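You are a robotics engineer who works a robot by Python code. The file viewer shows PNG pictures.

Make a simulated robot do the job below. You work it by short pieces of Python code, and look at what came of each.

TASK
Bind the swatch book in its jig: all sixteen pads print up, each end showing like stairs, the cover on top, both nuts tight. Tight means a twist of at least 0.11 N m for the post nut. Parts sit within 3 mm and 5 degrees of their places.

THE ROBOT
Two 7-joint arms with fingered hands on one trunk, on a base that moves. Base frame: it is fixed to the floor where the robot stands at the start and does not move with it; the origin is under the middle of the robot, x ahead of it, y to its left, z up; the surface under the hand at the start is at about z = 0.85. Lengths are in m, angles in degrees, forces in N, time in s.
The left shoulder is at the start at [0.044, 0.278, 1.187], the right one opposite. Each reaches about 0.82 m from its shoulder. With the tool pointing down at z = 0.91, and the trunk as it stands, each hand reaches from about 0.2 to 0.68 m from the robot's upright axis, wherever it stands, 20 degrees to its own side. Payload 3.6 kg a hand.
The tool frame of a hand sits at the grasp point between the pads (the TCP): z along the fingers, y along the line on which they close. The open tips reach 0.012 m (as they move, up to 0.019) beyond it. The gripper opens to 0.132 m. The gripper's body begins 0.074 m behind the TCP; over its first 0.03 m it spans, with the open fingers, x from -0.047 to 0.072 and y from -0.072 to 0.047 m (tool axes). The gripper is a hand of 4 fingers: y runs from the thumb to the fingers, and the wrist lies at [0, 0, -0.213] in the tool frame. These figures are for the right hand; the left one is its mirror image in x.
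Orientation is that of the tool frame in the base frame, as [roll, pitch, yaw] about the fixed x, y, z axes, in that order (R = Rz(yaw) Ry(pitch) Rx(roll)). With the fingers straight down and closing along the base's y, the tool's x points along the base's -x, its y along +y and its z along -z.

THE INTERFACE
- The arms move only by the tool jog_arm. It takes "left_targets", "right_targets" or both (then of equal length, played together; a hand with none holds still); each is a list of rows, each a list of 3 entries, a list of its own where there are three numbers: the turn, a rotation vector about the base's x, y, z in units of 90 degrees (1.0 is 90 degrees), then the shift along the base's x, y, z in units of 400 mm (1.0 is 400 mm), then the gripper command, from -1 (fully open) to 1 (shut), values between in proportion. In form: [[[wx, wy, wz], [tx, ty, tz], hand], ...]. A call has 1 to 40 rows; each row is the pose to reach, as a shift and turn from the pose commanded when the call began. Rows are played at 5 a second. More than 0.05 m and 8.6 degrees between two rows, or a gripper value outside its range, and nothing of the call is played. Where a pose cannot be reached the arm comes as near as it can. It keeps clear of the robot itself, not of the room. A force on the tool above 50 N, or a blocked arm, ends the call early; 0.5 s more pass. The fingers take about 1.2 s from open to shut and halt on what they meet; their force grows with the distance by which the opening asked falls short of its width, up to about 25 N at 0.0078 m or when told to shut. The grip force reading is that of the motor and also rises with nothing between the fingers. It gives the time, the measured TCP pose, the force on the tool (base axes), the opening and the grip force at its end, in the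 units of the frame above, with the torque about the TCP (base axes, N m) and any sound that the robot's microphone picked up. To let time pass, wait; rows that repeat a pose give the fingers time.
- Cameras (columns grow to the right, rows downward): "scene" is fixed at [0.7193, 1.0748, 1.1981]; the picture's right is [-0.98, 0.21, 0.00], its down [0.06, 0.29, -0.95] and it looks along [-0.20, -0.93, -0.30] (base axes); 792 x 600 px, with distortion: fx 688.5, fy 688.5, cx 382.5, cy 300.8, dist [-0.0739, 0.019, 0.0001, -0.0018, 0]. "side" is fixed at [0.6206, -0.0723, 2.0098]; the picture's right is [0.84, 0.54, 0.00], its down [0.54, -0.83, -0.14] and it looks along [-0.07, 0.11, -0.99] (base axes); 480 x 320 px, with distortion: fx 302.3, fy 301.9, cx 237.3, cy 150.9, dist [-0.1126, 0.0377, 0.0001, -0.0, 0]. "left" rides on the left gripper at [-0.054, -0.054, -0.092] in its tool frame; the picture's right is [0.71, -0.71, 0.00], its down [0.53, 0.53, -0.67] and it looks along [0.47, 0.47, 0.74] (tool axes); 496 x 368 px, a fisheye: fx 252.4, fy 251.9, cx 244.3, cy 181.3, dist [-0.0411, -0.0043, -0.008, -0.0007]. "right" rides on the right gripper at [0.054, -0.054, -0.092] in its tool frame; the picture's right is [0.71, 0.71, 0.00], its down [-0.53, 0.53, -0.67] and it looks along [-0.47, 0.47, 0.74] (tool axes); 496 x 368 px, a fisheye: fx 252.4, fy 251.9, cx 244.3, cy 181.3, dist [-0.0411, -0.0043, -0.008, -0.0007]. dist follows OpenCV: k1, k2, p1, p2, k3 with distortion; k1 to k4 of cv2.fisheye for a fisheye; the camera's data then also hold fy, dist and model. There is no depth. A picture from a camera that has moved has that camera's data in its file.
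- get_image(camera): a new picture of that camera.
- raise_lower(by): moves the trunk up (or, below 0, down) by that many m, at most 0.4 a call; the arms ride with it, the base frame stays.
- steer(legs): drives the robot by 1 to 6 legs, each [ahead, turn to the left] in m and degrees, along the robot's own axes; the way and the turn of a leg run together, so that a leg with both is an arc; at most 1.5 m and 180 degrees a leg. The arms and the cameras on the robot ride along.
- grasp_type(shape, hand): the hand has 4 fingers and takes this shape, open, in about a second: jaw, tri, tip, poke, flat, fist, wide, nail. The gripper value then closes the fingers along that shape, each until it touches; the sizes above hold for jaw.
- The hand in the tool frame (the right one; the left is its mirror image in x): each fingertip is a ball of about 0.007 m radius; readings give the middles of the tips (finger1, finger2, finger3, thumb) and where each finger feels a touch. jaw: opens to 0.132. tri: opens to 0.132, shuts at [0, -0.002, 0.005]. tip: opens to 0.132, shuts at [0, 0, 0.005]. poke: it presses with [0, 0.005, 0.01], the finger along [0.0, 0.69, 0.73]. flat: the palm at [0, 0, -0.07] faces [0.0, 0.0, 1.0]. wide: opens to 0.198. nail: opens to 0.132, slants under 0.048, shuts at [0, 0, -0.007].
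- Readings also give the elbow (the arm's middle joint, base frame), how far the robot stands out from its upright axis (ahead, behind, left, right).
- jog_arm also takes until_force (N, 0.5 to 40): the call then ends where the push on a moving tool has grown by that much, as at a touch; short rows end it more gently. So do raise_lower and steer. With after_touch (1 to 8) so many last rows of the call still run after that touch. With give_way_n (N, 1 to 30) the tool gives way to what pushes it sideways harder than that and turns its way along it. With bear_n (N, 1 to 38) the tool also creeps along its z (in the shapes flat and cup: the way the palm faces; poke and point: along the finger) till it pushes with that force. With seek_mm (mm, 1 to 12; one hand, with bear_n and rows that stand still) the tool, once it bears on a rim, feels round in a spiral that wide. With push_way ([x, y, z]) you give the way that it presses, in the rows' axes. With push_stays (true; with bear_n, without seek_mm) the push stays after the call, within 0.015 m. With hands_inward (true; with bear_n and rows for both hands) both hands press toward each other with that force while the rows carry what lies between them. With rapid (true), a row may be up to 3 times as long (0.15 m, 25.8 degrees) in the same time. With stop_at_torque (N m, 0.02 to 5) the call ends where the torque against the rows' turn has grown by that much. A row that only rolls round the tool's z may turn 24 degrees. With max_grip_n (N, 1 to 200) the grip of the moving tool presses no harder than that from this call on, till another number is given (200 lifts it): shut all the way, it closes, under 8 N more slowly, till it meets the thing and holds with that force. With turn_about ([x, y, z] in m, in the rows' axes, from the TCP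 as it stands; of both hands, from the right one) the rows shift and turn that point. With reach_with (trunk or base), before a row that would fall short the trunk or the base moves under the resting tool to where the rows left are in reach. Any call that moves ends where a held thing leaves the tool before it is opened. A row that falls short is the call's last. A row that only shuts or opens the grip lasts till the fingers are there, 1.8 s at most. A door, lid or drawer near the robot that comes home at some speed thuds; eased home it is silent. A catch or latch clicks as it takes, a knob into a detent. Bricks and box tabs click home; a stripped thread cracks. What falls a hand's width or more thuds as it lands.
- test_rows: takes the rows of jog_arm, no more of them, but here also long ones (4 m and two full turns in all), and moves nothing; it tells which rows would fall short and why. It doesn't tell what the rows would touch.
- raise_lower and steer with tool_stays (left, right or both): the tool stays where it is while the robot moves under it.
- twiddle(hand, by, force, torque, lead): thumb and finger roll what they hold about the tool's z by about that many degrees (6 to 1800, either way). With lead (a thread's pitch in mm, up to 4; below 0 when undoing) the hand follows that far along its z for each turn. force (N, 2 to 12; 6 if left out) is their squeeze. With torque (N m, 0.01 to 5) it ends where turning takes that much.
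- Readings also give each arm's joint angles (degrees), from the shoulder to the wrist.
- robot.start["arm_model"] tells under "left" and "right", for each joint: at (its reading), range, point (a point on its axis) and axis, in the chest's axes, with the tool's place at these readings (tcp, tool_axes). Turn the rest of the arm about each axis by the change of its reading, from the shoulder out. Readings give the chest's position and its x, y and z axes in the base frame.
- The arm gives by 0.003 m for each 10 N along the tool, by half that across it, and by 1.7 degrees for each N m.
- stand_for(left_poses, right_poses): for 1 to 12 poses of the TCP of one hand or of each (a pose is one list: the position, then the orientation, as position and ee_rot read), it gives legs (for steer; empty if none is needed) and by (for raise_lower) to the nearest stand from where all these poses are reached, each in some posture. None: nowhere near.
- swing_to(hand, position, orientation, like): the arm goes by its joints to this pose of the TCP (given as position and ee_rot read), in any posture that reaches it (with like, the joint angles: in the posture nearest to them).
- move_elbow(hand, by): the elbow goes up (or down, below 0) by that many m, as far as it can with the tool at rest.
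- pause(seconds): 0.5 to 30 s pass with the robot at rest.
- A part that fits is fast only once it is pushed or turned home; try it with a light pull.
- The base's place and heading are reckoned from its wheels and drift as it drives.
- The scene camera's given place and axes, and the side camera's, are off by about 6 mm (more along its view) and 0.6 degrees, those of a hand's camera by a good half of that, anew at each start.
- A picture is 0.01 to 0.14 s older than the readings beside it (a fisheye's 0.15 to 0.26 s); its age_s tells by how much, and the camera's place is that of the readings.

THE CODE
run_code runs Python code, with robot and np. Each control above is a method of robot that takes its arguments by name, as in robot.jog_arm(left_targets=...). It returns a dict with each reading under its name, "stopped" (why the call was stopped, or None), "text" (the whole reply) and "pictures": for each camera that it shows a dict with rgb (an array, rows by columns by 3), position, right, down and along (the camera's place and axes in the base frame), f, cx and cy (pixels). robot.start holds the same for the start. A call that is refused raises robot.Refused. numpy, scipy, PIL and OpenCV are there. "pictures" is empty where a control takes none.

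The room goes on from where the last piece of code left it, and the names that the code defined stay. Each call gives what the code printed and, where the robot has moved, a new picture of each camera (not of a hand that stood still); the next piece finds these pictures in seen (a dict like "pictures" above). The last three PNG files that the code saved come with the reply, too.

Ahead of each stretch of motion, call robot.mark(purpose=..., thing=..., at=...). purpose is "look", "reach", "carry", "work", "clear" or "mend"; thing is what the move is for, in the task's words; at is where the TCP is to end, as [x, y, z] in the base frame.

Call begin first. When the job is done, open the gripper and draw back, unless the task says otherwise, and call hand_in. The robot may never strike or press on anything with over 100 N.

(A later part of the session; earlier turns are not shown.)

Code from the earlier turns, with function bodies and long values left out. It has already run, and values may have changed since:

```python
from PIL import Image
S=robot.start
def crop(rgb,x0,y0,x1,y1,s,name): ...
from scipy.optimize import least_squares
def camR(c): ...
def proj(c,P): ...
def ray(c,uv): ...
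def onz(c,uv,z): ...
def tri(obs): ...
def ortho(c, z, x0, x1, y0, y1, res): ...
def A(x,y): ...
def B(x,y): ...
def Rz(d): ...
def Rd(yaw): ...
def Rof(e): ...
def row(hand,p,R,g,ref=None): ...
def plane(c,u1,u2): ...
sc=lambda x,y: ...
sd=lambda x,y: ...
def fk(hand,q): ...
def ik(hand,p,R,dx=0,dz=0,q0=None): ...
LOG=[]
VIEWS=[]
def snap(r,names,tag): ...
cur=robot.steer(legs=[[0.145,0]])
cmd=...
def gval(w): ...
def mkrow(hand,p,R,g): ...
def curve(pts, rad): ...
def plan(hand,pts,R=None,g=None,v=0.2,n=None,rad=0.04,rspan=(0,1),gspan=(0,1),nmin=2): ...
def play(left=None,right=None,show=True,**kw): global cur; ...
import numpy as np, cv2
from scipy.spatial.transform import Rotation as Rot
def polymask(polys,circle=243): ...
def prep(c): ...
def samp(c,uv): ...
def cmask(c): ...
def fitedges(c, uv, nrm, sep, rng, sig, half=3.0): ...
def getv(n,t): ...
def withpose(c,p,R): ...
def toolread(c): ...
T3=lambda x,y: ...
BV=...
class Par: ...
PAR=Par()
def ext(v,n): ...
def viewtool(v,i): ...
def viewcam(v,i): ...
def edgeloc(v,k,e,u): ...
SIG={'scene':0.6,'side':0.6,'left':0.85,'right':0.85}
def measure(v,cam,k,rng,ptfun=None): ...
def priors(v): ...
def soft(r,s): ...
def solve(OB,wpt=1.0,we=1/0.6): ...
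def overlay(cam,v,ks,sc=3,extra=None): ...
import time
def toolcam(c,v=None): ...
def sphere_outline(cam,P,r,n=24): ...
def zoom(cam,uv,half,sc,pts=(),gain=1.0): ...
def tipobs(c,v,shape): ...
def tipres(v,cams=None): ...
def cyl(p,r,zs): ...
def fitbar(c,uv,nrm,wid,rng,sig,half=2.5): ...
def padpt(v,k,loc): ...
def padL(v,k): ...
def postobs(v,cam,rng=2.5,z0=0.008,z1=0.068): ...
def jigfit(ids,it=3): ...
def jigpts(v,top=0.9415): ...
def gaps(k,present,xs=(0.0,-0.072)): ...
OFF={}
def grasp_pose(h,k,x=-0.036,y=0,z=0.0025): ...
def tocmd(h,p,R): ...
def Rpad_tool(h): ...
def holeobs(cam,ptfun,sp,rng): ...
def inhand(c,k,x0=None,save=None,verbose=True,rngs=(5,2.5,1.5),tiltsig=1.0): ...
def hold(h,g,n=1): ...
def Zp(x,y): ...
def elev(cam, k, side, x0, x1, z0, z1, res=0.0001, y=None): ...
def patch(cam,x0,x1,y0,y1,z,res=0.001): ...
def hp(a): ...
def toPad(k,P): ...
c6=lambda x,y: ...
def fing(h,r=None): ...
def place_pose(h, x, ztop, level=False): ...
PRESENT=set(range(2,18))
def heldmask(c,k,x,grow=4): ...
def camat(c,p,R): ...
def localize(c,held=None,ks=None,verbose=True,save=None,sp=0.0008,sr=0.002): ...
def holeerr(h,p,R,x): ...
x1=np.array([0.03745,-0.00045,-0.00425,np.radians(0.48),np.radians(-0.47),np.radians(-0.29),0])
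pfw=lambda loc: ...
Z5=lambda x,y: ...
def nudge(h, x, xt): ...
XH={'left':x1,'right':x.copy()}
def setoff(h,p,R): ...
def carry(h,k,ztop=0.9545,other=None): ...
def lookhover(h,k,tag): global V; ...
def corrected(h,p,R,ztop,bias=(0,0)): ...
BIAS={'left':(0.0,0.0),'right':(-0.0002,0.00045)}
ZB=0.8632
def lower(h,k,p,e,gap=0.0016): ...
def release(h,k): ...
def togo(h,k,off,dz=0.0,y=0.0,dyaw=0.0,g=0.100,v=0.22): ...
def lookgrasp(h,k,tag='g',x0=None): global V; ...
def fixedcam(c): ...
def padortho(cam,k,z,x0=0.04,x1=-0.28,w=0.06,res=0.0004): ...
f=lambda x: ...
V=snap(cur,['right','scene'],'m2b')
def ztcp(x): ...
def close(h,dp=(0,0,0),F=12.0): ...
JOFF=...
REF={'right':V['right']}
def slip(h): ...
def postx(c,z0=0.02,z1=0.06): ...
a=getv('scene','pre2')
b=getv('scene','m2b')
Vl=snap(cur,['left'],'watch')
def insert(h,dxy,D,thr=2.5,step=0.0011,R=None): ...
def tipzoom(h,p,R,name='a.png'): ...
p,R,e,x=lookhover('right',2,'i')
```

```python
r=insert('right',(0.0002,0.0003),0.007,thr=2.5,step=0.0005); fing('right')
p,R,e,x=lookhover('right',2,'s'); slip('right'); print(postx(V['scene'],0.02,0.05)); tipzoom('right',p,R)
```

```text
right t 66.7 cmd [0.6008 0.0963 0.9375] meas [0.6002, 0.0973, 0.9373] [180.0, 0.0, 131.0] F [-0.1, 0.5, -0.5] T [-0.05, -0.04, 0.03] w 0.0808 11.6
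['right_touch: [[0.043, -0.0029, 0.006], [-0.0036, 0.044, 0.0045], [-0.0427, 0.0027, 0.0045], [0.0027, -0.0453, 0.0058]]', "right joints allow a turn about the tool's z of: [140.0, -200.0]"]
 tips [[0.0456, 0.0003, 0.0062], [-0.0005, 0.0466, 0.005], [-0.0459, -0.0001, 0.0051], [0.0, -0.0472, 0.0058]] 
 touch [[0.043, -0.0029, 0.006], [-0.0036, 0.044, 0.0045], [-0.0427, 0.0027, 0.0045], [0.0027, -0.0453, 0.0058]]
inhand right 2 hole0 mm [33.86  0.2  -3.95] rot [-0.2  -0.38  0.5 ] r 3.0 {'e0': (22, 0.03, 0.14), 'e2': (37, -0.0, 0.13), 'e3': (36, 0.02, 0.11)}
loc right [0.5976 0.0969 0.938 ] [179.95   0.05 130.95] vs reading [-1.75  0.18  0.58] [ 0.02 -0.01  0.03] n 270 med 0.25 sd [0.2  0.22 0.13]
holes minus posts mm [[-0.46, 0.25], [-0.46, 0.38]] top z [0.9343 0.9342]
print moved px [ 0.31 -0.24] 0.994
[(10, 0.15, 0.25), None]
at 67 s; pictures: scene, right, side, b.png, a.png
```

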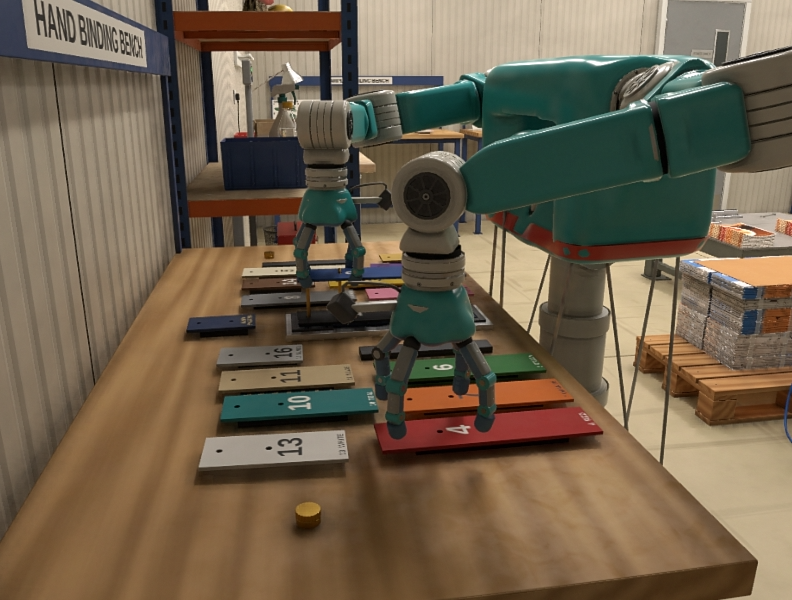

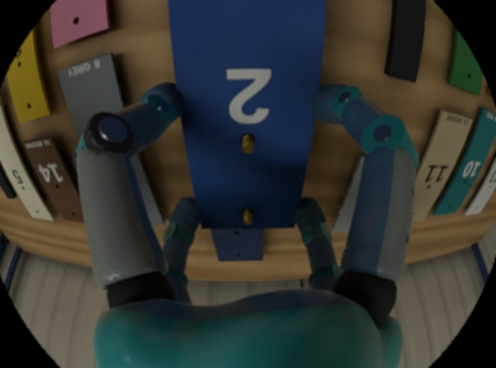

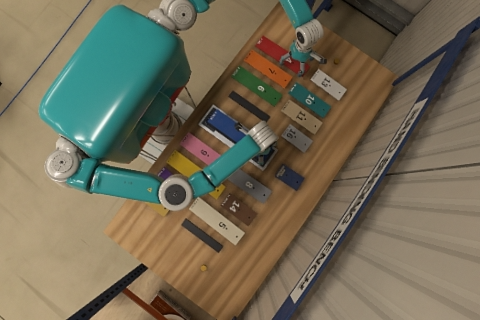

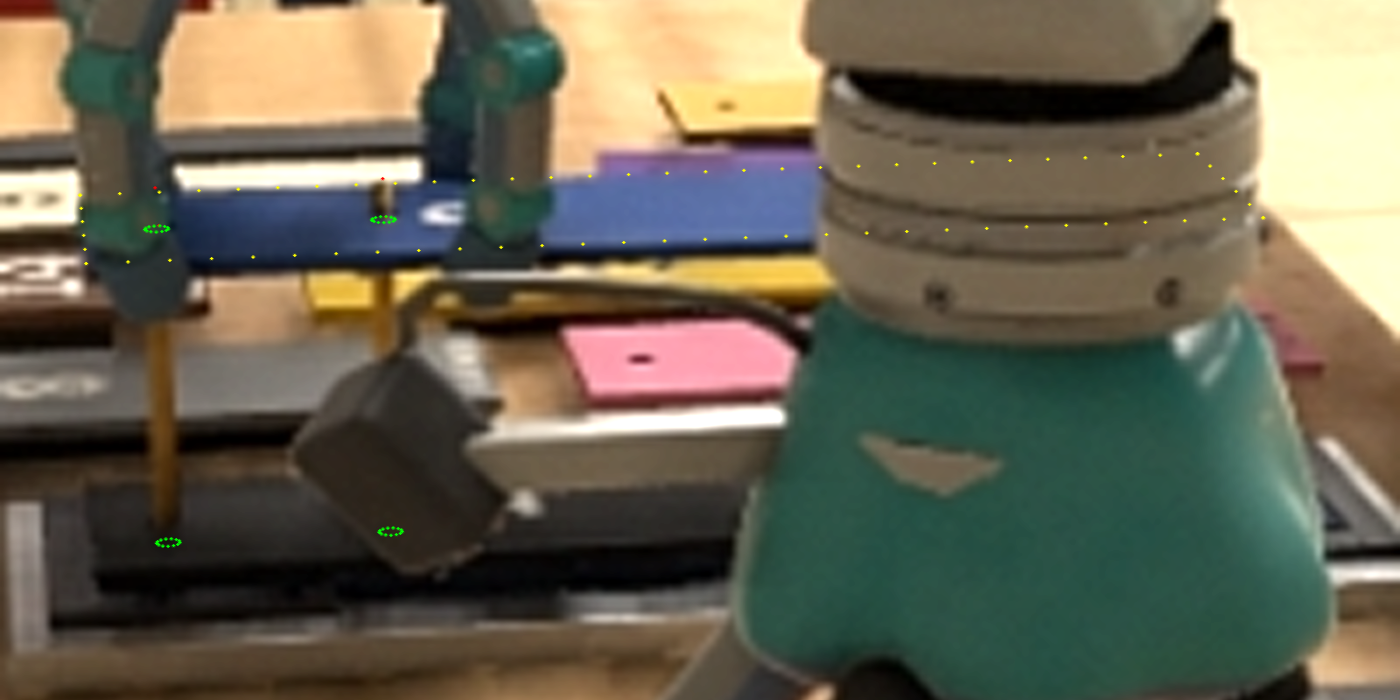

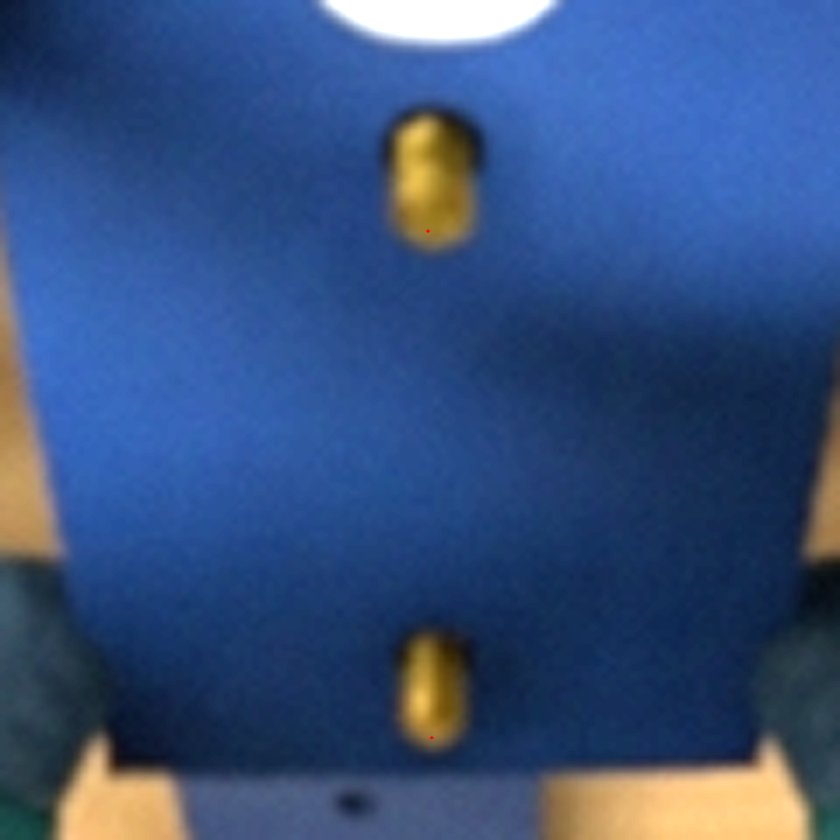

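```python
c_=getv('left','d1'); pp,RR=localize(c_,held=(1,x1),ks=set(range(2,18)),verbose=False); cam=camat(c_,pp,RR)
for rw,dx in((230.8,0),(217,0.0025),(189.4,0.0025)):
    d=ray(cam,[254,rw])[0]; t=(0.6324+dx-cam['position'][0])/d[0]; print(rw,cam['position'][2]+t*d[2])
def lower(h,k,p,e,gap=0.0016,vmax=0.0036,thr=3.0):
    c=cmd[h]; zt=max(ZB+0.004*k+gap-XH[h][2],0.8772)-(p[2]-c['p'][2]); d=-0.5*(e.mean(0)-BIAS[h])
    D=c['p'][2]-zt
    if D<0.0005: return cur
    n=2
    while True:
        w=np.minimum(vmax,np.minimum(0.0009+0.0004*np.arange(n),0.0011*(n-np.arange(n))))
        if w.sum()>=D: break
        n+=1
    u=np.cumsum(w)/w.sum()
    return play(**{h:[(c['p']+[d[0]*min(1,5*a),d[1]*min(1,5*a),-D*a],c['R'],c['g']) for a in u]},until_force=thr)
BIAS['right']=(-0.0003,0.0004)
r=lower('right',2,p,e); fing('right')
p,R,e,x=lookhover('right',2,'d'); slip('right'); print(postx(V['scene'],0.03,0.06)); crop(V['right']['rgb'],0,0,496,368,2,'a.png')
```

```text
230.8 0.9430349871699534
217 0.9420490555639045
189.4 0.9354794547205632
right t 71.6 cmd [0.6011 0.0961 0.8777] meas [0.6011, 0.0961, 0.8777] [-179.9, 0.0, 131.0] F [0.0, 0.4, 0.5] T [0.01, -0.02, 0.01] w 0.0801 11.9
STOPPED stopped in row 21 (right hand): the force on the tool changed by as much as was asked; the commanded pose now lies on the row's line, as far along as the tool got
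['right_touch: [[0.0426, -0.0035, 0.0046], [-0.0026, 0.0433, 0.0053], [-0.0433, 0.0038, 0.0039], [0.0027, -0.0446, 0.0055]]', "right joints allow a turn about the tool's z of: [140.0, -200.0]", "stopped in row 21 (right hand): the force on the tool changed by as much as was asked; the commanded pose now lies on the row's line, as far along as the tool got"]
 tips [[0.0466, 0.0001, 0.0055], [-0.0005, 0.0466, 0.005], [-0.0459, -0.0001, 0.0051], [0.0, -0.0472, 0.0058]] 
 touch [[0.0426, -0.0035, 0.0046], [-0.0026, 0.0433, 0.0053], [-0.0433, 0.0038, 0.0039], [0.0027, -0.0446, 0.0055]]
inhand right 2 hole0 mm [33.86  0.22 -3.76] rot [-0.08 -0.12  0.37] r 3.35 {'e0': (17, 0.12, 0.11), 'e2': (37, -0.07, 0.33), 'e3': (35, 0.03, 0.25), 'h0': (14, -0.05, 0.46)}
loc right [0.5994 0.0968 0.8771] [-179.98    0.02  130.94] vs reading [-1.32  0.82  0.2 ] [ 0.03 -0.02 -0.  ] n 168 med 0.16 sd [0.35 0.28 0.13]
holes minus posts mm [[1.3, 0.23], [1.3, 0.37]] top z [0.8733 0.8733]
print moved px [ 0.71 -0.09] 0.995
[(4, 0.37, 1.27), (4, 0.45, 0.07)]
at 72 s; pictures: scene, right, side, b.png, a.png
```

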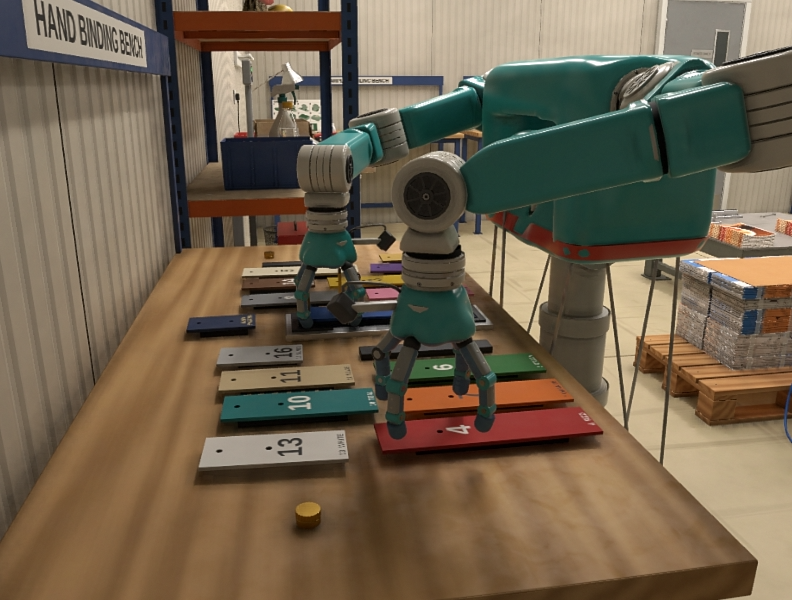

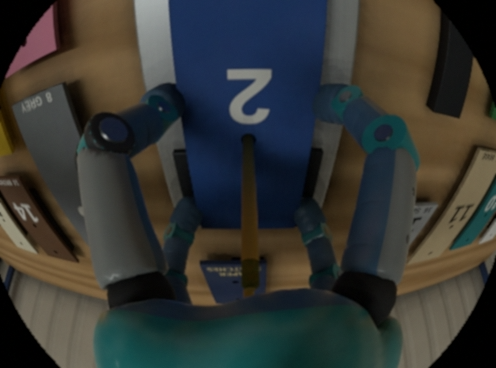

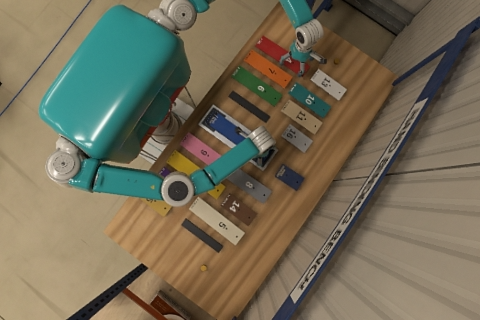

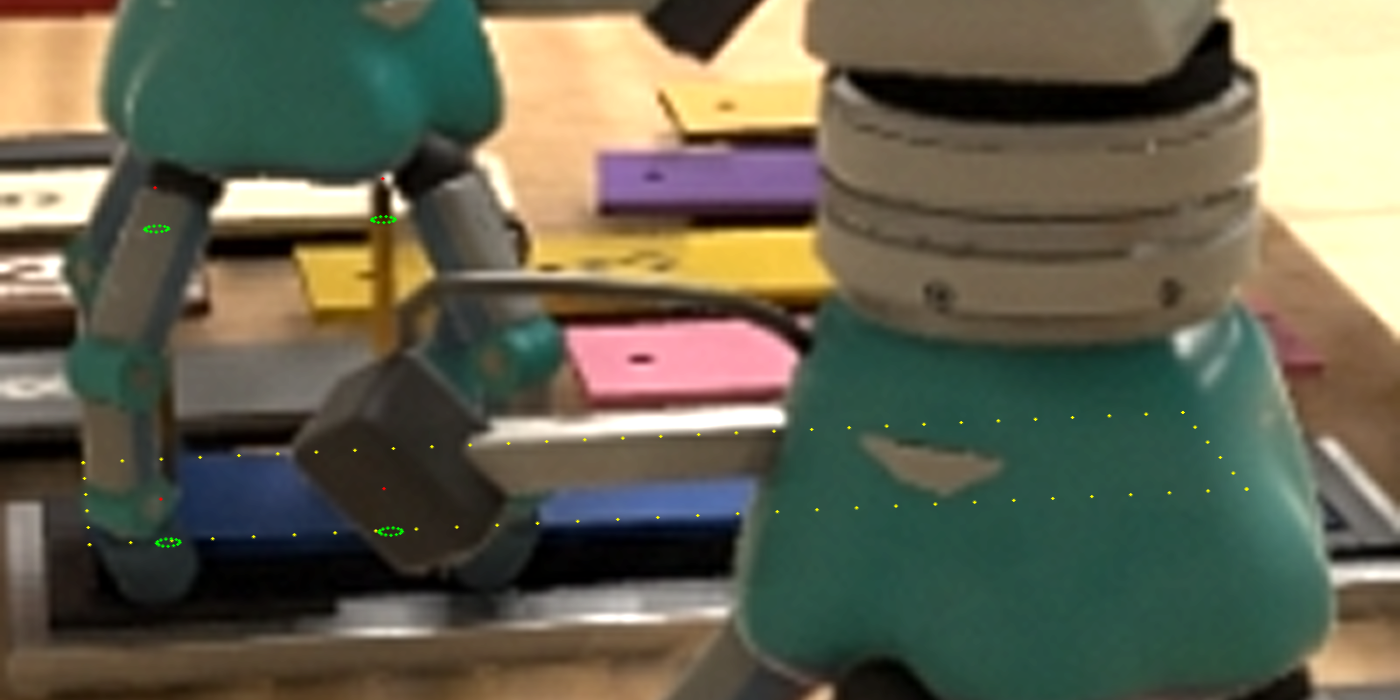

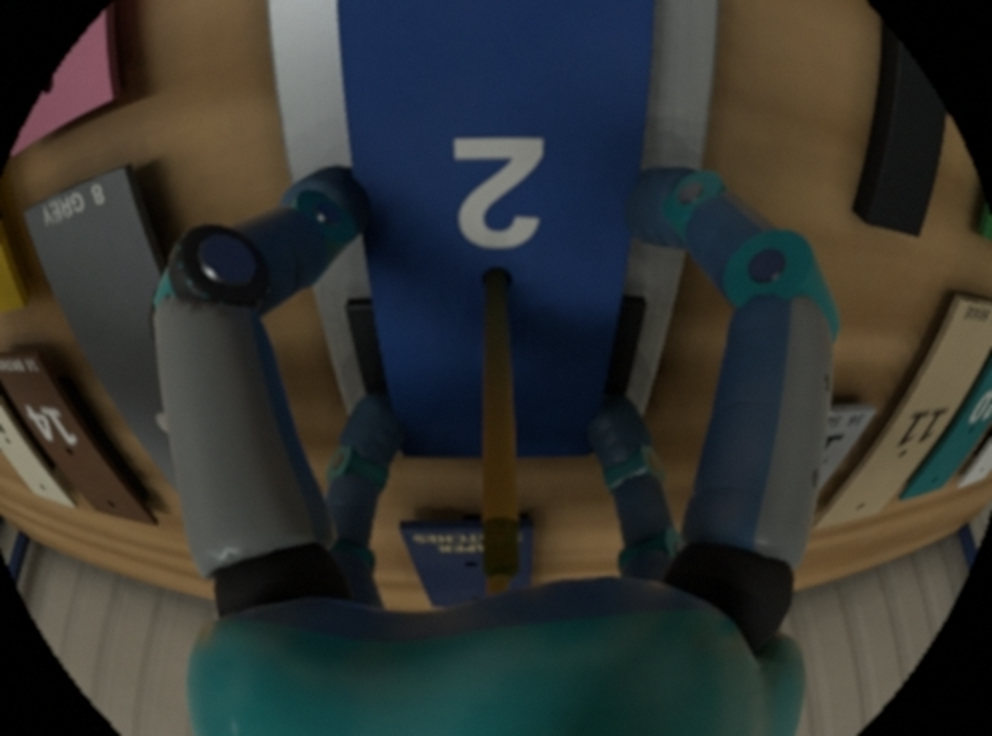

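```python
setoff('right',p,R)
release('right',2)
V=snap(cur,['right'],'rel2')
r=play(right=togo('right',3,(-0.8,0,0.6))); fing('right')
x=lookgrasp('right',3)
Vs=snap(cur,['scene'],'after2'); print(postx(Vs['scene'],0.025,0.058))
```

```text
right t 73.0 cmd [0.6011 0.0961 0.8777] meas [0.6008, 0.0959, 0.876] [-179.9, 0.0, 131.0] F [0.0, -0.2, 0.4] T [0.02, 0.0, 0.0] w 0.1022 0.1
['left_mean force: [0.02, 0.06, 0.12]', 'right_mean force: [-0.36, -0.17, 0.91]', "right joints allow a turn about the tool's z of: [140.0, -200.0]"]
right t 76.3 cmd [ 0.5235 -0.1095  0.8663] meas [0.5234, -0.1106, 0.8672] [-179.9, 0.0, 131.5] F [-0.3, 0.1, -0.2] T [0.01, 0.04, 0.04] w 0.1019 0.1
["right joints allow a turn about the tool's z of: [140.0, -220.0]"]
 tips [[0.0569, -0.0005, 0.0065], [0.0008, 0.0576, 0.0052], [-0.0571, 0.0001, 0.0048], [0.0, -0.057, 0.0059]] 
 touch None
inhand right 3 hole0 mm [37.72 -0.31 -2.65] rot [ 0.22 -0.08  0.03] r 3.03 {'e0': (21, -0.1, 0.13), 'e2': (40, -0.04, 0.08), 'e3': (39, 0.03, 0.42), 'h0': (20, 0.01, 0.21), 'h1': (20, -0.03, 0.28)}
[(13, 0.3, 0.28), (3, 0.15, 0.07)]
at 76 s; pictures: scene, right, side, a.png
```

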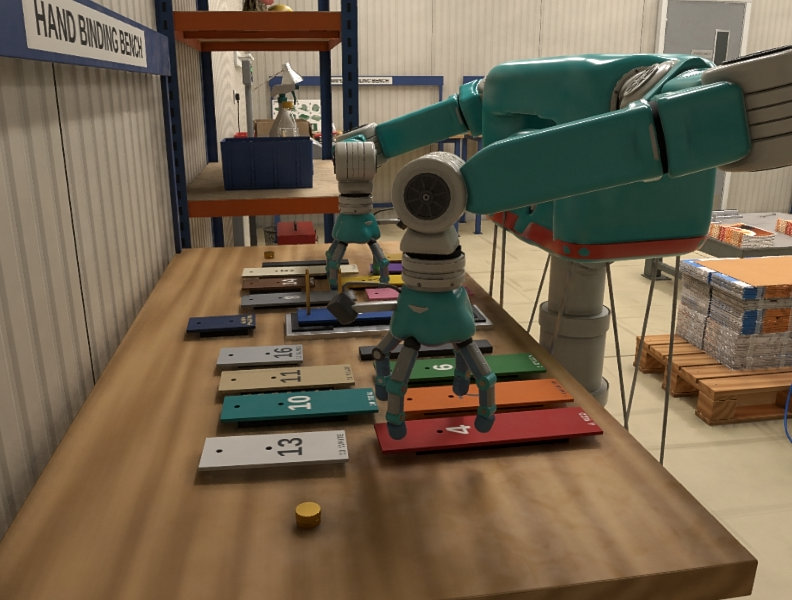

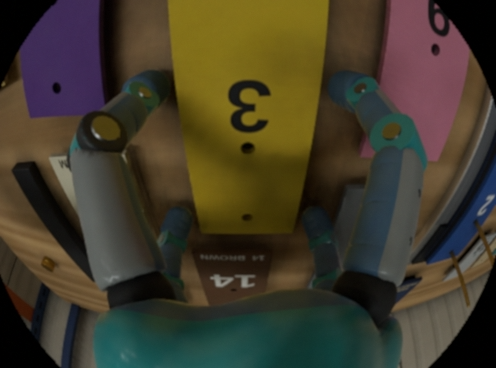

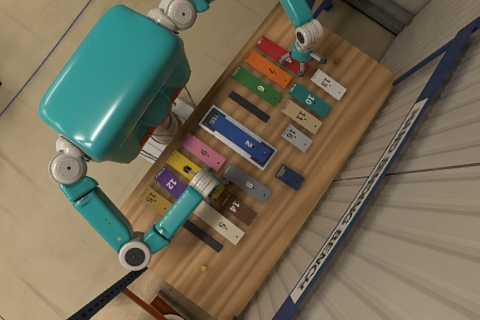

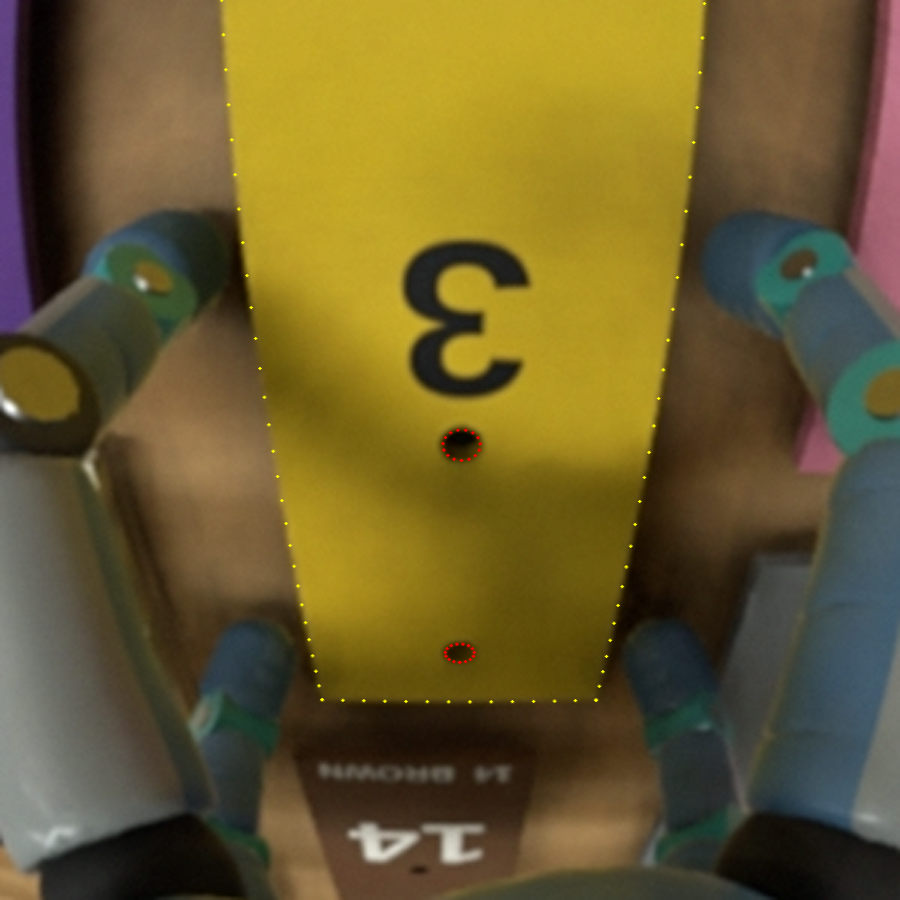

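```python
def play(left=None,right=None,show=True,**kw):
    global cur
    PL={h:list(L) for h,L in (('left',left),('right',right)) if L}
    n=max(len(L) for L in PL.values()); args={}
    for h,L in PL.items():
        L+= [L[-1]]*(n-len(L)); args[h+'_targets']=[mkrow(h,*x) for x in L]
    r=robot.jog_arm(**args,**kw); cur=r; LOG.append(r)
    for h,L in PL.items():
        if not r['stopped']: cmd[h]=dict(p=np.array(L[-1][0]),R=L[-1][1],g=L[-1][2])
        elif "row's line" in r['stopped']:
            zs=np.array([x[0][2] for x in L]); i=int(np.argmin(np.abs(zs-r[h+'_position'][2])))
            cmd[h]=dict(p=np.r_[L[i][0][:2],r[h+'_position'][2]-0.0005],R=L[i][1],g=L[-1][2])
        else: cmd[h]=dict(p=np.array(r[h+'_position']),R=Rof(r[h+'_ee_rot']),g=L[-1][2])
        if show: print(h,'t',r['clock'],'cmd',cmd[h]['p'],'meas',r[h+'_position'],r[h+'_ee_rot'],'F',r[h+'_force'],'w',r[h+'_grip_width'],r[h+'_gripper_force'])
    if r['stopped']: print('STOPPED',r['stopped'])
    extra=[l for l in r['text'].split('\n') if l.split(':')[0] not in S and not any(w in l for w in('joints allow','_touch','mean force','stopped in'))]
    if extra: print(extra)
    return r
def fing(h,r=None):
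    r=r or cur; t=r.get(h+'_touch'); print(' touch z',None if t is None else [None if a is None else round(a[2]*1000,1) for a in t])
def grip(h,k,x):
    for it in range(3):
        dz=ztcp(x)+0.0046
        if -0.0007<dz<0.0007: break
        c=cmd[h]; play(**{h:plan(h,[c['p']+[0,0,dz*(1.0 if dz<0 else 1.05)]],n=2)}); x=lookgrasp(h,k,'g',x0=x+[0,0,-dz,0,0,0,0])
    if not -0.0054<ztcp(x)<-0.0037: print('NOT CLOSED'); return None
    r=close(h); x=lookgrasp(h,k,'c',x0=x); XH[h]=x.copy(); REF[h]=V[h]
    t=r.get(h+'_touch'); ok=(not r['stopped']) and t is not None and all(a is not None and a[2]>0.003 for a in t) and abs(x[3])<0.025 and abs(x[4])<0.025 and -0.0058<ztcp(x)<-0.003
    print('grip ok' if ok else 'GRIP DOUBTFUL'); return x if ok else None
x=grip('right',3,x)
```

```text
right t 77.1 cmd [ 0.5235 -0.1095  0.8684] meas [0.5221, -0.1104, 0.8692] [-179.9, 0.0, 131.5] F [-0.5, -0.2, 0.1] w 0.1019 0.0
inhand right 3 hole0 mm [38.57  0.14 -4.54] rot [ 0.15 -0.12  0.04] r 3.1 {'e0': (21, -0.11, 0.1), 'e2': (39, -0.01, 0.07), 'e3': (40, -0.0, 0.35), 'h0': (20, -0.01, 0.15), 'h1': (20, -0.01, 0.22)}
right t 78.6 cmd [ 0.5235 -0.1095  0.8684] meas [0.5223, -0.1106, 0.869] [-179.9, 0.0, 131.5] F [0.6, -0.2, 0.0] w 0.0808 11.8
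 touch z [4.8, 5.4, 5.1, 5.7]
inhand right 3 hole0 mm [37.49 -0.29 -4.52] rot [ 0.29 -0.11  0.54] r 3.04 {'e0': (20, -0.06, 0.11), 'e2': (37, -0.04, 0.11), 'e3': (36, 0.01, 0.34), 'h0': (20, -0.07, 0.22), 'h1': (20, 0.09, 0.61)}
grip ok
at 79 s; pictures: scene, right, side, a.png
```

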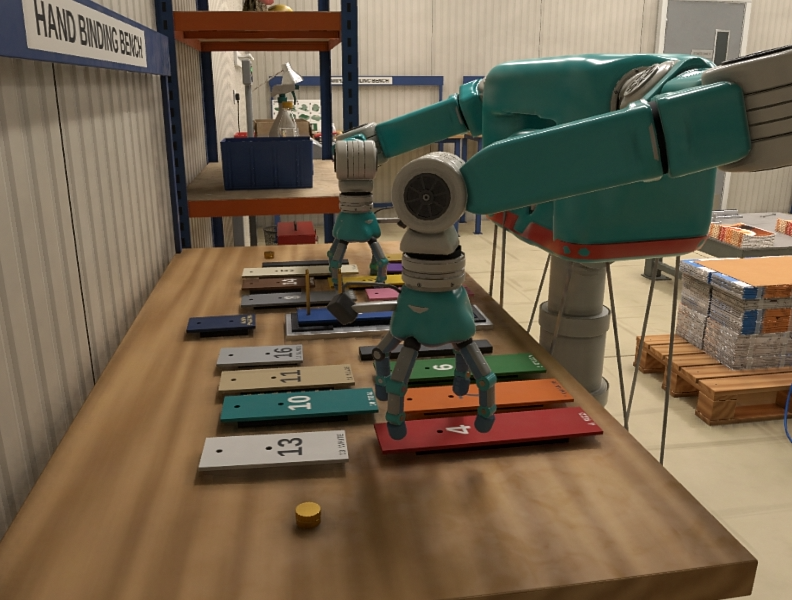

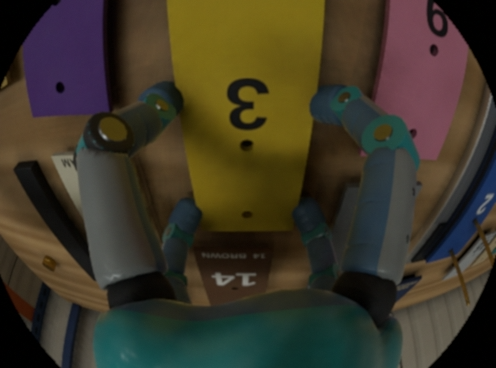

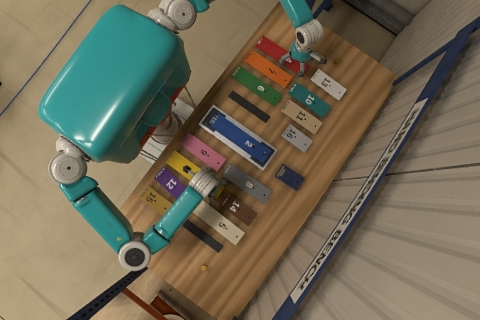

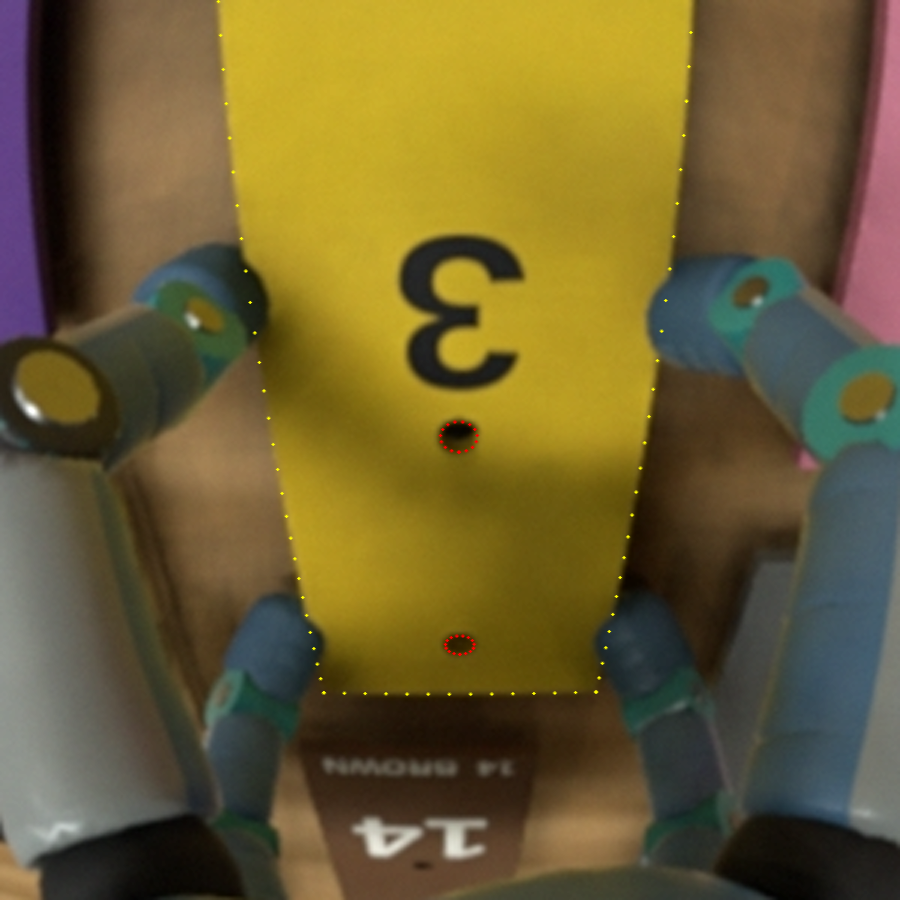

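```python
PAR.v['ris']=np.array([0.029,0.15,0.15,0.8585]); PAR.v['plate']=np.array([0.0365,0.313,0.098,0.8592,0.6314,0.0947,np.radians(-3.28)])
def geom(v,k):
    if k==200: q=v['plate']; return q[0],q[1],q[2],0.011
    if k>100: L=padL(v,k-100); q=v['ris']; return v['dim'][6]-q[1]*L,L*(1-q[1]-q[2]),q[0],0.0107
    return v['dim'][6],padL(v,k),v['dim'][0],0.004
def padpt(v,k,loc):
    if k==200: x,y,a=v['plate'][4:]; z=v['plate'][3]
    elif k>100: x,y,a=v['pad',k-100]; z=v['ris'][3]
    else: x,y,a=v['pad',k]; z=v['jig'][0] if k==0 else v['dim'][4]
    loc=np.atleast_2d(loc); c,s=np.cos(a),np.sin(a)
    return np.stack([x+c*loc[:,0]-s*loc[:,1],y+s*loc[:,0]+c*loc[:,1],z+loc[:,2]],1)
def edgeloc(v,k,e,u):
    d1,L,W,_=geom(v,k); u=np.asarray(u); e=np.broadcast_to(e,u.shape)
    return np.stack([np.where(e==0,d1,np.where(e==1,d1-L,d1-u*L)),np.where(e==2,W/2,np.where(e==3,-W/2,(u-.5)*W)),0*u],1)
def measure(v,cam,k,rng,ptfun=None):
    ptfun=ptfun or (lambda loc:padpt(v,k,loc)); E=[];U=[]; _,_,Wk,tk=geom(v,k)
    for e in range(4):
        uu=np.linspace(0,1,60); uv=proj(cam,ptfun(edgeloc(v,k,e,uu))); s=np.r_[0,np.cumsum(np.linalg.norm(np.diff(uv,axis=0),axis=1))]
        if s[-1]<10 or s[-1]>3000: continue
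        u=np.interp(np.arange(4,s[-1]-3.9,4.0),s,uu); E+=[e]*len(u); U+=list(u)
    if not E: return None
    E=np.array(E);U=np.array(U); loc=edgeloc(v,k,E,U); Pw=ptfun(loc); uv=proj(cam,Pw)
    nl=np.array([[1,0,0],[-1,0,0],[0,1,0],[0,-1,0]])[E]*1e-3
    tg=proj(cam,ptfun(edgeloc(v,k,E,U+1e-3)))-uv; tg/=np.linalg.norm(tg,axis=1)[:,None]; nr=np.stack([-tg[:,1],tg[:,0]],1)
    sc=((proj(cam,ptfun(loc+nl))-uv)*nr).sum(1); nr*=np.sign(sc)[:,None]; sc=np.abs(sc)
    sep=np.maximum(((proj(cam,ptfun(loc-[0,0,tk]))-uv)*nr).sum(1),0)
    m=cmask(cam); h,w=m.shape; ok=((Pw-cam['position'])@np.asarray(cam['along'])>0.02)&(sc*Wk*1000>7)
    if k==200: ok&=sep<0.5
    for o in(-4*np.ones_like(sep),0*sep,sep+4):
        q=np.round(uv+nr*o[:,None]).astype(int); ok&=(q[:,0]>2)&(q[:,0]<w-3)&(q[:,1]>2)&(q[:,1]<h-3); ok&=~m[np.clip(q[:,1],0,h-1),np.clip(q[:,0],0,w-1)]
    if ok.sum()<3: return None
    E,U,uv,nr,sep=E[ok],U[ok],uv[ok],nr[ok],sep[ok]
    o,g,col,e1=fitedges(cam,uv,nr,sep,rng,SIG[cam['name']])
    if g.sum()<3: return None
    med=np.median(col[g],0); cn=lambda a:a/np.linalg.norm(a,axis=-1,keepdims=True); g&=(np.linalg.norm(cn(col)-cn(med),axis=1)<0.15)
    if g.sum()<3: return None
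    return dict(k=k,E=E[g],U=U[g],uv=(uv+nr*o[:,None])[g],n=nr[g],sep=sep[g],o=o[g])
def feats(pres,gone=None): return sorted(pres)+[100+k for k in range(1,18) if k not in pres and k!=gone]+[200]
def allv(n,t): return [c for c in VIEWS if c['name']==n and c['tag']==t]
x2a=np.array([0.03503,-0.00015,-0.00386,np.radians(0.26),0,np.radians(0.55),0]); x2b=np.array([0.0336,0.00007,-0.00376,np.radians(0.42),np.radians(-0.04),np.radians(0.55),0])
A2=set(range(2,18)); A3=set(range(3,18))
NEW=[(getv('left','h1'),(1,x1),feats(A2)),(getv('left','d1'),(1,x1),feats(A2)),(getv('left','pre2'),None,feats(A2)),(getv('right','pre2'),None,feats(A2)),
     (getv('right','hh2'),(2,x2a),feats(A3)),(getv('right','s2'),(2,x2b),feats(A3)),(allv('right','d2')[-1],(2,x2b),feats(A3)),(allv('right','g3')[-1],None,feats(A3))]
BVK={i:list(range(1,18))+[200] for i in range(8)}
BV=BV[:8]
for c,held,ks in NEW:
    c=dict(c); prep(c)
    if held: c['mask']=cmask(c)|heldmask(c,*held)
    p,R=localize(c,ks=[k for k in ks if k<100],verbose=False); c['tr']=toolread(c); i=len(BV); BV.append(c); BVK[i]=ks
    PAR.v['view',i]=np.r_[p-c['tr'][0],Rot.from_matrix(R@c['tr'][1].T).as_rotvec()]
# first fit only riser and plate sizes
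for rng in (4,2):
    ob=[(viewcam(PAR.v,i),o) for i in range(len(BV)) for o in (measure(PAR.v,viewcam(PAR.v,i),k,rng) for k in BVK[i] if k>100) if o]
    keys=['ris','plate']; x0_=PAR.pack(keys)
    def f(x):
        v=PAR.unpack(keys,x); return np.r_[soft(np.concatenate([((proj(cm,padpt(v,o['k'],edgeloc(v,o['k'],o['E'],o['U'])))-o['uv'])*o['n']).sum(1) for cm,o in ob]),0.4),(x-x0_)*50]
    s=least_squares(f,x0_,x_scale=1e-3); PAR.v=PAR.unpack(keys,s.x); print(PAR.v['ris'],PAR.v['plate'],len(s.fun),np.median(np.abs(s.fun)))
def outl(cam,ks,sc=2):
    im=cv2.resize(cam['rgb'],None,fx=sc,fy=sc,interpolation=cv2.INTER_CUBIC); im=np.clip(im*1.5,0,255).astype(np.uint8)
    for k in ks:
        o=measure(PAR.v,cam,k,1.5)
        if o:
            for q in (proj(cam,padpt(PAR.v,k,edgeloc(PAR.v,k,o['E'],o['U'])))+.5)*sc-.5: cv2.circle(im,(int(q[0]*16),int(q[1]*16)),12,(255,255,0),-1,cv2.LINE_AA,4)
    return im
Image.fromarray(np.hstack([outl(viewcam(PAR.v,8),BVK[8])[:520],outl(viewcam(PAR.v,13),BVK[13])[:520]])).save('a.png')
```

```text
[0.0283 0.1518 0.1472 0.8587] [ 0.0361  0.3102  0.0991  0.8576  0.631   0.0949 -0.0566] 554 0.2944530661173168
[0.0283 0.1519 0.147  0.8587] [ 0.0361  0.3111  0.0992  0.8576  0.6309  0.0949 -0.0563] 529 0.2600396872565811
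at 79 s; pictures: a.png
```

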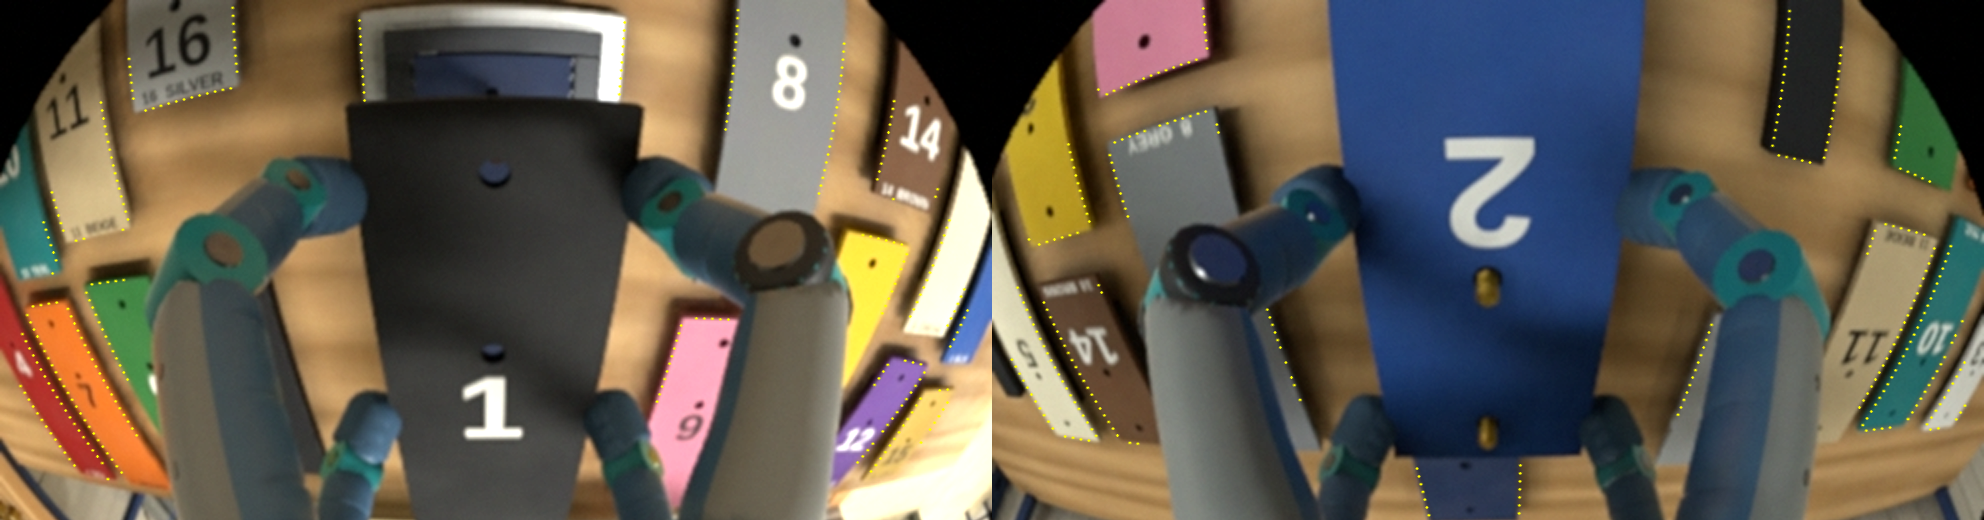

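```python
import copy; PARold=copy.deepcopy(PAR.v); t0=time.time()
OB={i:[o for o in (measure(PAR.v,viewcam(PAR.v,i),k,1.5) for k in BVK[i]) if o] for i in range(len(BV))}
keys=[('pad',k) for k in range(1,18)]+['ris','plate','odo',('cam','scene'),('cam','side')]+[('view',i) for i in range(2,len(BV))]
x0_=PAR.pack(keys); idx={};i_=0
for k in keys: idx[k]=list(range(i_,i_+len(PAR.v[k]))); i_+=len(PAR.v[k])
blocks=[(i,o,edgeloc) for i in OB for o in OB[i]]
def f(x):
    v=PAR.unpack(keys,x); r=[priors(v),(x-x0_)*20]
    for i,ob in OB.items():
        cm=viewcam(v,i); Pw=np.vstack([padpt(v,o['k'],edgeloc(v,o['k'],o['E'],o['U'])) for o in ob])
        r.append(soft(((proj(cm,Pw)-np.vstack([o['uv'] for o in ob]))*np.vstack([o['n'] for o in ob])).sum(1),0.4)/0.6*(0.6 if i<2 else 1))
    return np.concatenate(r)
s=least_squares(f,x0_,x_scale=1e-3,max_nfev=5); PAR.v=PAR.unpack(keys,s.x); print(time.time()-t0,0.5*(f(x0_)**2).sum(),s.cost)
print({k:((PAR.v['pad',k]-PARold['pad',k])*[1000,1000,57.3]).round(1).tolist() for k in range(1,18)}); print(PAR.v['ris'],PAR.v['plate'])
cams=[viewcam(PAR.v,i) for i in range(len(BV))]
jigfit(range(8))
for c in VIEWS:
    if c['name']=='scene' and c['tag'] in('start','pre2','s2','after2'): print(c['tag'],postx(c,0.025,0.058))
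for c,held,pres in [(getv('left','i1'),(1,x1),A2),(getv('left','d1'),(1,x1),A2),(allv('right','i2')[0],(2,x2a),A3),(allv('right','i2')[-1],(2,x2b),A3),(getv('right','s2'),(2,x2b),A3),(allv('right','d2')[-1],(2,x2b),A3)]:
    print(c['tag']); p,R=localize(c,held=held,ks=feats(pres)); holeerr(c['name'],p,R,held[1])
```

```text
25.005993366241455 497.086212644919 434.0701856130947
{1: [0.5, 0.0, 0.1], 2: [0.7, -0.1, 0.0], 3: [0.9, -0.2, 0.0], 4: [0.2, -0.6, -0.1], 5: [0.7, -0.0, 0.1], 6: [0.6, -0.2, -0.0], 7: [0.5, -0.4, -0.1], 8: [0.7, -0.4, -0.0], 9: [1.1, -0.2, -0.0], 10: [0.2, -0.6, -0.1], 11: [0.5, -0.3, -0.0], 12: [0.4, -0.1, 0.0], 13: [0.6, -0.6, -0.0], 14: [1.3, -0.4, -0.1], 15: [2.2, 0.2, -2.6], 16: [0.6, -1.1, -0.5], 17: [0.1, -1.2, -0.1]}
[0.0284 0.1501 0.1469 0.8585] [ 0.0365  0.3106  0.0991  0.8577  0.6312  0.0945 -0.0555]
{('p', 0, 0): (10, 0.1), ('p', 0, 1): (13, 0.1), ('p', 3, 0): (10, 0.1), ('p', 3, 1): (12, -0.2), ('p', 5, 0): (12, -0.1), ('p', 5, 1): (10, -0.3), ('p', 6, 0): (15, -0.4), ('p', 6, 1): (14, -0.1), ('b', 0, 2): (27, -0.15), ('b', 0, 3): (4, 0.1), ('b', 1, 2): (11, -0.03), ('b', 1, 3): (11, 0.04), ('b', 3, 2): (22, 0.11), ('b', 3, 3): (24, 0.2), ('b', 4, 2): (10, 0.32), ('b', 4, 3): (10, 0.3), ('b', 5, 2): (10, 0.03), ('b', 5, 3): (17, 0.27), ('b', 6, 2): (20, 0.21), ('b', 6, 3): (6, 0.39)}
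[0.632  0.0942] -3.442708834167346 [0.8632 0.272 ]
start [(10, 0.15, 0.1), (14, 0.15, 0.16)]
pre2 [(10, 1.05, 0.22), (3, -2.73, 1.96)]
s2 [(8, 0.37, 0.22), None]
after2 [(13, 0.6, 0.27), (3, 0.45, 0.07)]
i1
loc left [0.5949 0.0972 0.9425] [ 179.93   -0.12 -137.88] vs reading [ 0.55 -0.47 -0.07] [-0.06  0.01 -0.01] n 330 med 0.17 sd [0.19 0.13 0.11]
holes minus posts mm [[0.26, 0.64], [0.25, 0.41]] top z [0.9382 0.9379]
d1
loc left [0.5945 0.0964 0.8769] [ 179.88   -0.1  -137.79] vs reading [ 0.05 -0.54  0.17] [-0.01  0.17 -0.  ] n 334 med 0.21 sd [0.1  0.09 0.08]
holes minus posts mm [[-0.12, -0.09], [-0.14, -0.4]] top z [0.8726 0.8723]
i2
loc right [0.597  0.0972 0.9417] [179.92  -0.06 130.96] vs reading [-0.87  0.55 -0.1 ] [ 0.09 -0.01 -0.01] n 305 med 0.18 sd [0.17 0.16 0.1 ]
holes minus posts mm [[-0.03, 0.44], [-0.02, 0.48]] top z [0.9379 0.9378]
i2
loc right [0.5984 0.0958 0.944 ] [179.94   0.04 130.95] vs reading [-1.    0.21  0.38] [ 0.07 -0.04  0.02] n 308 med 0.18 sd [0.17 0.17 0.11]
holes minus posts mm [[-0.06, -0.69], [-0.05, -0.64]] top z [0.9402 0.9401]
s2
loc right [0.5985 0.0964 0.9379] [179.95   0.03 130.94] vs reading [-0.88 -0.23  0.5 ] [ 0.03 -0.    0.03] n 308 med 0.18 sd [0.17 0.16 0.1 ]
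holes minus posts mm [[0.03, -0.05], [0.03, 0.0]] top z [0.9342 0.9341]
d2
loc right [0.5997 0.0965 0.8769] [-180.      0.07  131.01] vs reading [-1.01  0.52  0.05] [-0.   -0.07  0.07] n 244 med 0.24 sd [0.22 0.1  0.09]
holes minus posts mm [[1.25, 0.08], [1.25, 0.07]] top z [0.8732 0.8731]
at 79 s; pictures: none, as the robot has not moved
```

```python
BIAS={'left':np.array([0.0,-0.0003]),'right':np.array([0.0,0.0])}
JOFF={'left':[np.array([0.0006,0.0002,-0.0003]),np.array([0,0,0.0011])],'right':[np.array([-0.0020,0.0004,-0.0012]),np.radians([0,0,0.05])]}
def slip(h):
    a,b=[cv2.GaussianBlur(c['rgb'].astype(np.float32).sum(-1),(0,0),0.7) for c in (REF[h],V[h])]
    y0,y1=(62,128) if h=='right' else (186,228); xs=slice(218,243) if h=='right' else slice(218,243); xs=slice(215,280)
    Wm=np.eye(2,3,dtype=np.float32); Wm[0,2]=215; Wm[1,2]=y0
    try:
        cc,Wm=cv2.findTransformECC(a[y0:y1,xs],b,Wm,cv2.MOTION_TRANSLATION,(3,50,1e-5),None,1); d=Wm[:,2]-[215,y0]; print(' print moved px',d.round(2),round(cc,3)); return float(np.abs(d).max())
    except Exception as ex: print(' ecc failed'); return 9
PX=[0.45]
def look(h,k,tag):
    global V
    V=snap(cur,[h,'scene'],tag+str(k)); p,R=localize(V[h],held=(k,XH[h]),ks=feats(PRESENT,k)); e,Ph=holeerr(h,p,R,XH[h]); sl=slip(h)
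    if tag!='d':
        q=[a for a in postx(V['scene'],0.012+0.004*k,0.066) if a and a[0]>=6 and a[2]<0.4] if k<13 else []
        if q: PX[0]=float(np.mean([a[1] for a in q])); print(' posts x',PX[0])
    return p,R,e,Ph,sl
def aim(h): return BIAS[h]+[np.clip((PX[0]-0.3)*1e-3,-0.0005,0.0005),0]
def thread(h,k):
    OFF[h]=JOFF[h]; r=carry(h,k,ztop=0.9515); PRESENT.discard(k)
    if r['stopped']: return None
    for it in range(2):
        p,R,e,Ph,sl=look(h,k,'h'); d=aim(h)-e.mean(0); JOFF[h][0]=0.5*JOFF[h][0]+0.5*(p-cmd[h]['p'])
        dyaw=np.degrees((e[0,1]-e[1,1])/0.0482); Rn=Rz(-dyaw)@cmd[h]['R'] if abs(dyaw)>0.25 else cmd[h]['R']
        if sl>1.2 or Ph[0,2]<0.9475: print('CHECK'); return None
        if np.linalg.norm(d)<0.0022: break
        play(**{h:plan(h,[cmd[h]['p']+[d[0],d[1],min(0,0.9505-Ph[0,2])]],Rn,n=2)})
    d*=0.8; r=insert(h,d,Ph[0,2]-0.9405,R=Rn,step=0.0012)
    p,R,e,Ph,sl=look(h,k,'i'); tipzoom(h,p,R)
    if r['stopped'] or sl>1.2: print('CHECK'); return None
    return p,R,e,Ph
def tipzoom(h,p,R,name='a.png'):
    cam=camat(V[h],p,R); Image.fromarray(zoom(cam,(246,178) if h=='right' else (247,134),60,5,jigpts(PAR.v,0.943)[2:3],2.0)[:,150:450]).save(name)
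def down(h,k,st,gap=0.0022,vmax=0.0036,thr=3.0):
    p,R,e,Ph=st; c=cmd[h]; d=0.6*(aim(h)-e.mean(0)); D=Ph[0,2]-(ZB+0.004*k+gap); creep=min(D,Ph[0,2]-0.9340)
    nc=int(np.ceil(creep/0.0006)); w=[creep/nc]*nc; D2=D-creep
    if D2>0.0003:
        n=1
        while True:
            ww=np.minimum(vmax,np.minimum(0.001+0.0005*np.arange(n),0.0011*(n-np.arange(n))))
            if ww.sum()>=D2: break
            n+=1
        w+=list(ww*D2/ww.sum())
    u=np.cumsum(w); L=[(c['p']+[d[0]*min(1,(i+1)/2),d[1]*min(1,(i+1)/2),-a],c['R'],c['g']) for i,a in enumerate(u)]
    r=play(**{h:L},until_force=thr); fing(h)
    p,R,e,Ph,sl=look(h,k,'d'); g=Ph[0,2]-(ZB+0.004*k); print(' gap mm',round(g*1000,1))
    t=r.get(h+'_touch'); held=t is not None and all(a is not None for a in t)
    return (g<0.0045 and held),(p,R,e,Ph)
st=thread('right',3)
```

```text
right t 81.3 cmd [0.5966 0.0967 0.9572] meas [0.5958, 0.0956, 0.9569] [179.8, 0.0, 130.9] F [0.2, -0.1, -0.3] w 0.0807 11.7
 touch z [4.8, 5.1, 4.9, 6.2]
loc right [0.5942 0.0965 0.9566] [179.77  -0.   130.97] vs reading [-0.66  0.58  0.12] [ 0.05 -0.02  0.06] n 287 med 0.17 sd [0.19 0.17 0.12]
holes minus posts mm [[-0.39, -0.64], [-0.38, -0.6]] top z [0.9522 0.9519]
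 print moved px [0.05 0.22] 0.988
 posts x 0.3
right t 84.0 cmd [0.5969 0.0972 0.9456] meas [0.5961, 0.0969, 0.9445] [179.8, 0.0, 130.9] F [-0.5, -0.6, -1.2] w 0.0807 11.9
loc right [0.5945 0.0976 0.9444] [179.74  -0.03 130.98] vs reading [-1.    0.6  -0.44] [ 0.03 -0.04  0.07] n 293 med 0.19 sd [0.18 0.16 0.11]
holes minus posts mm [[-0.1, 0.47], [-0.1, 0.51]] top z [0.94   0.9398]
 print moved px [-0.09  0.15] 0.985
 posts x 0.3
at 84 s; pictures: scene, right, side, a.png
```

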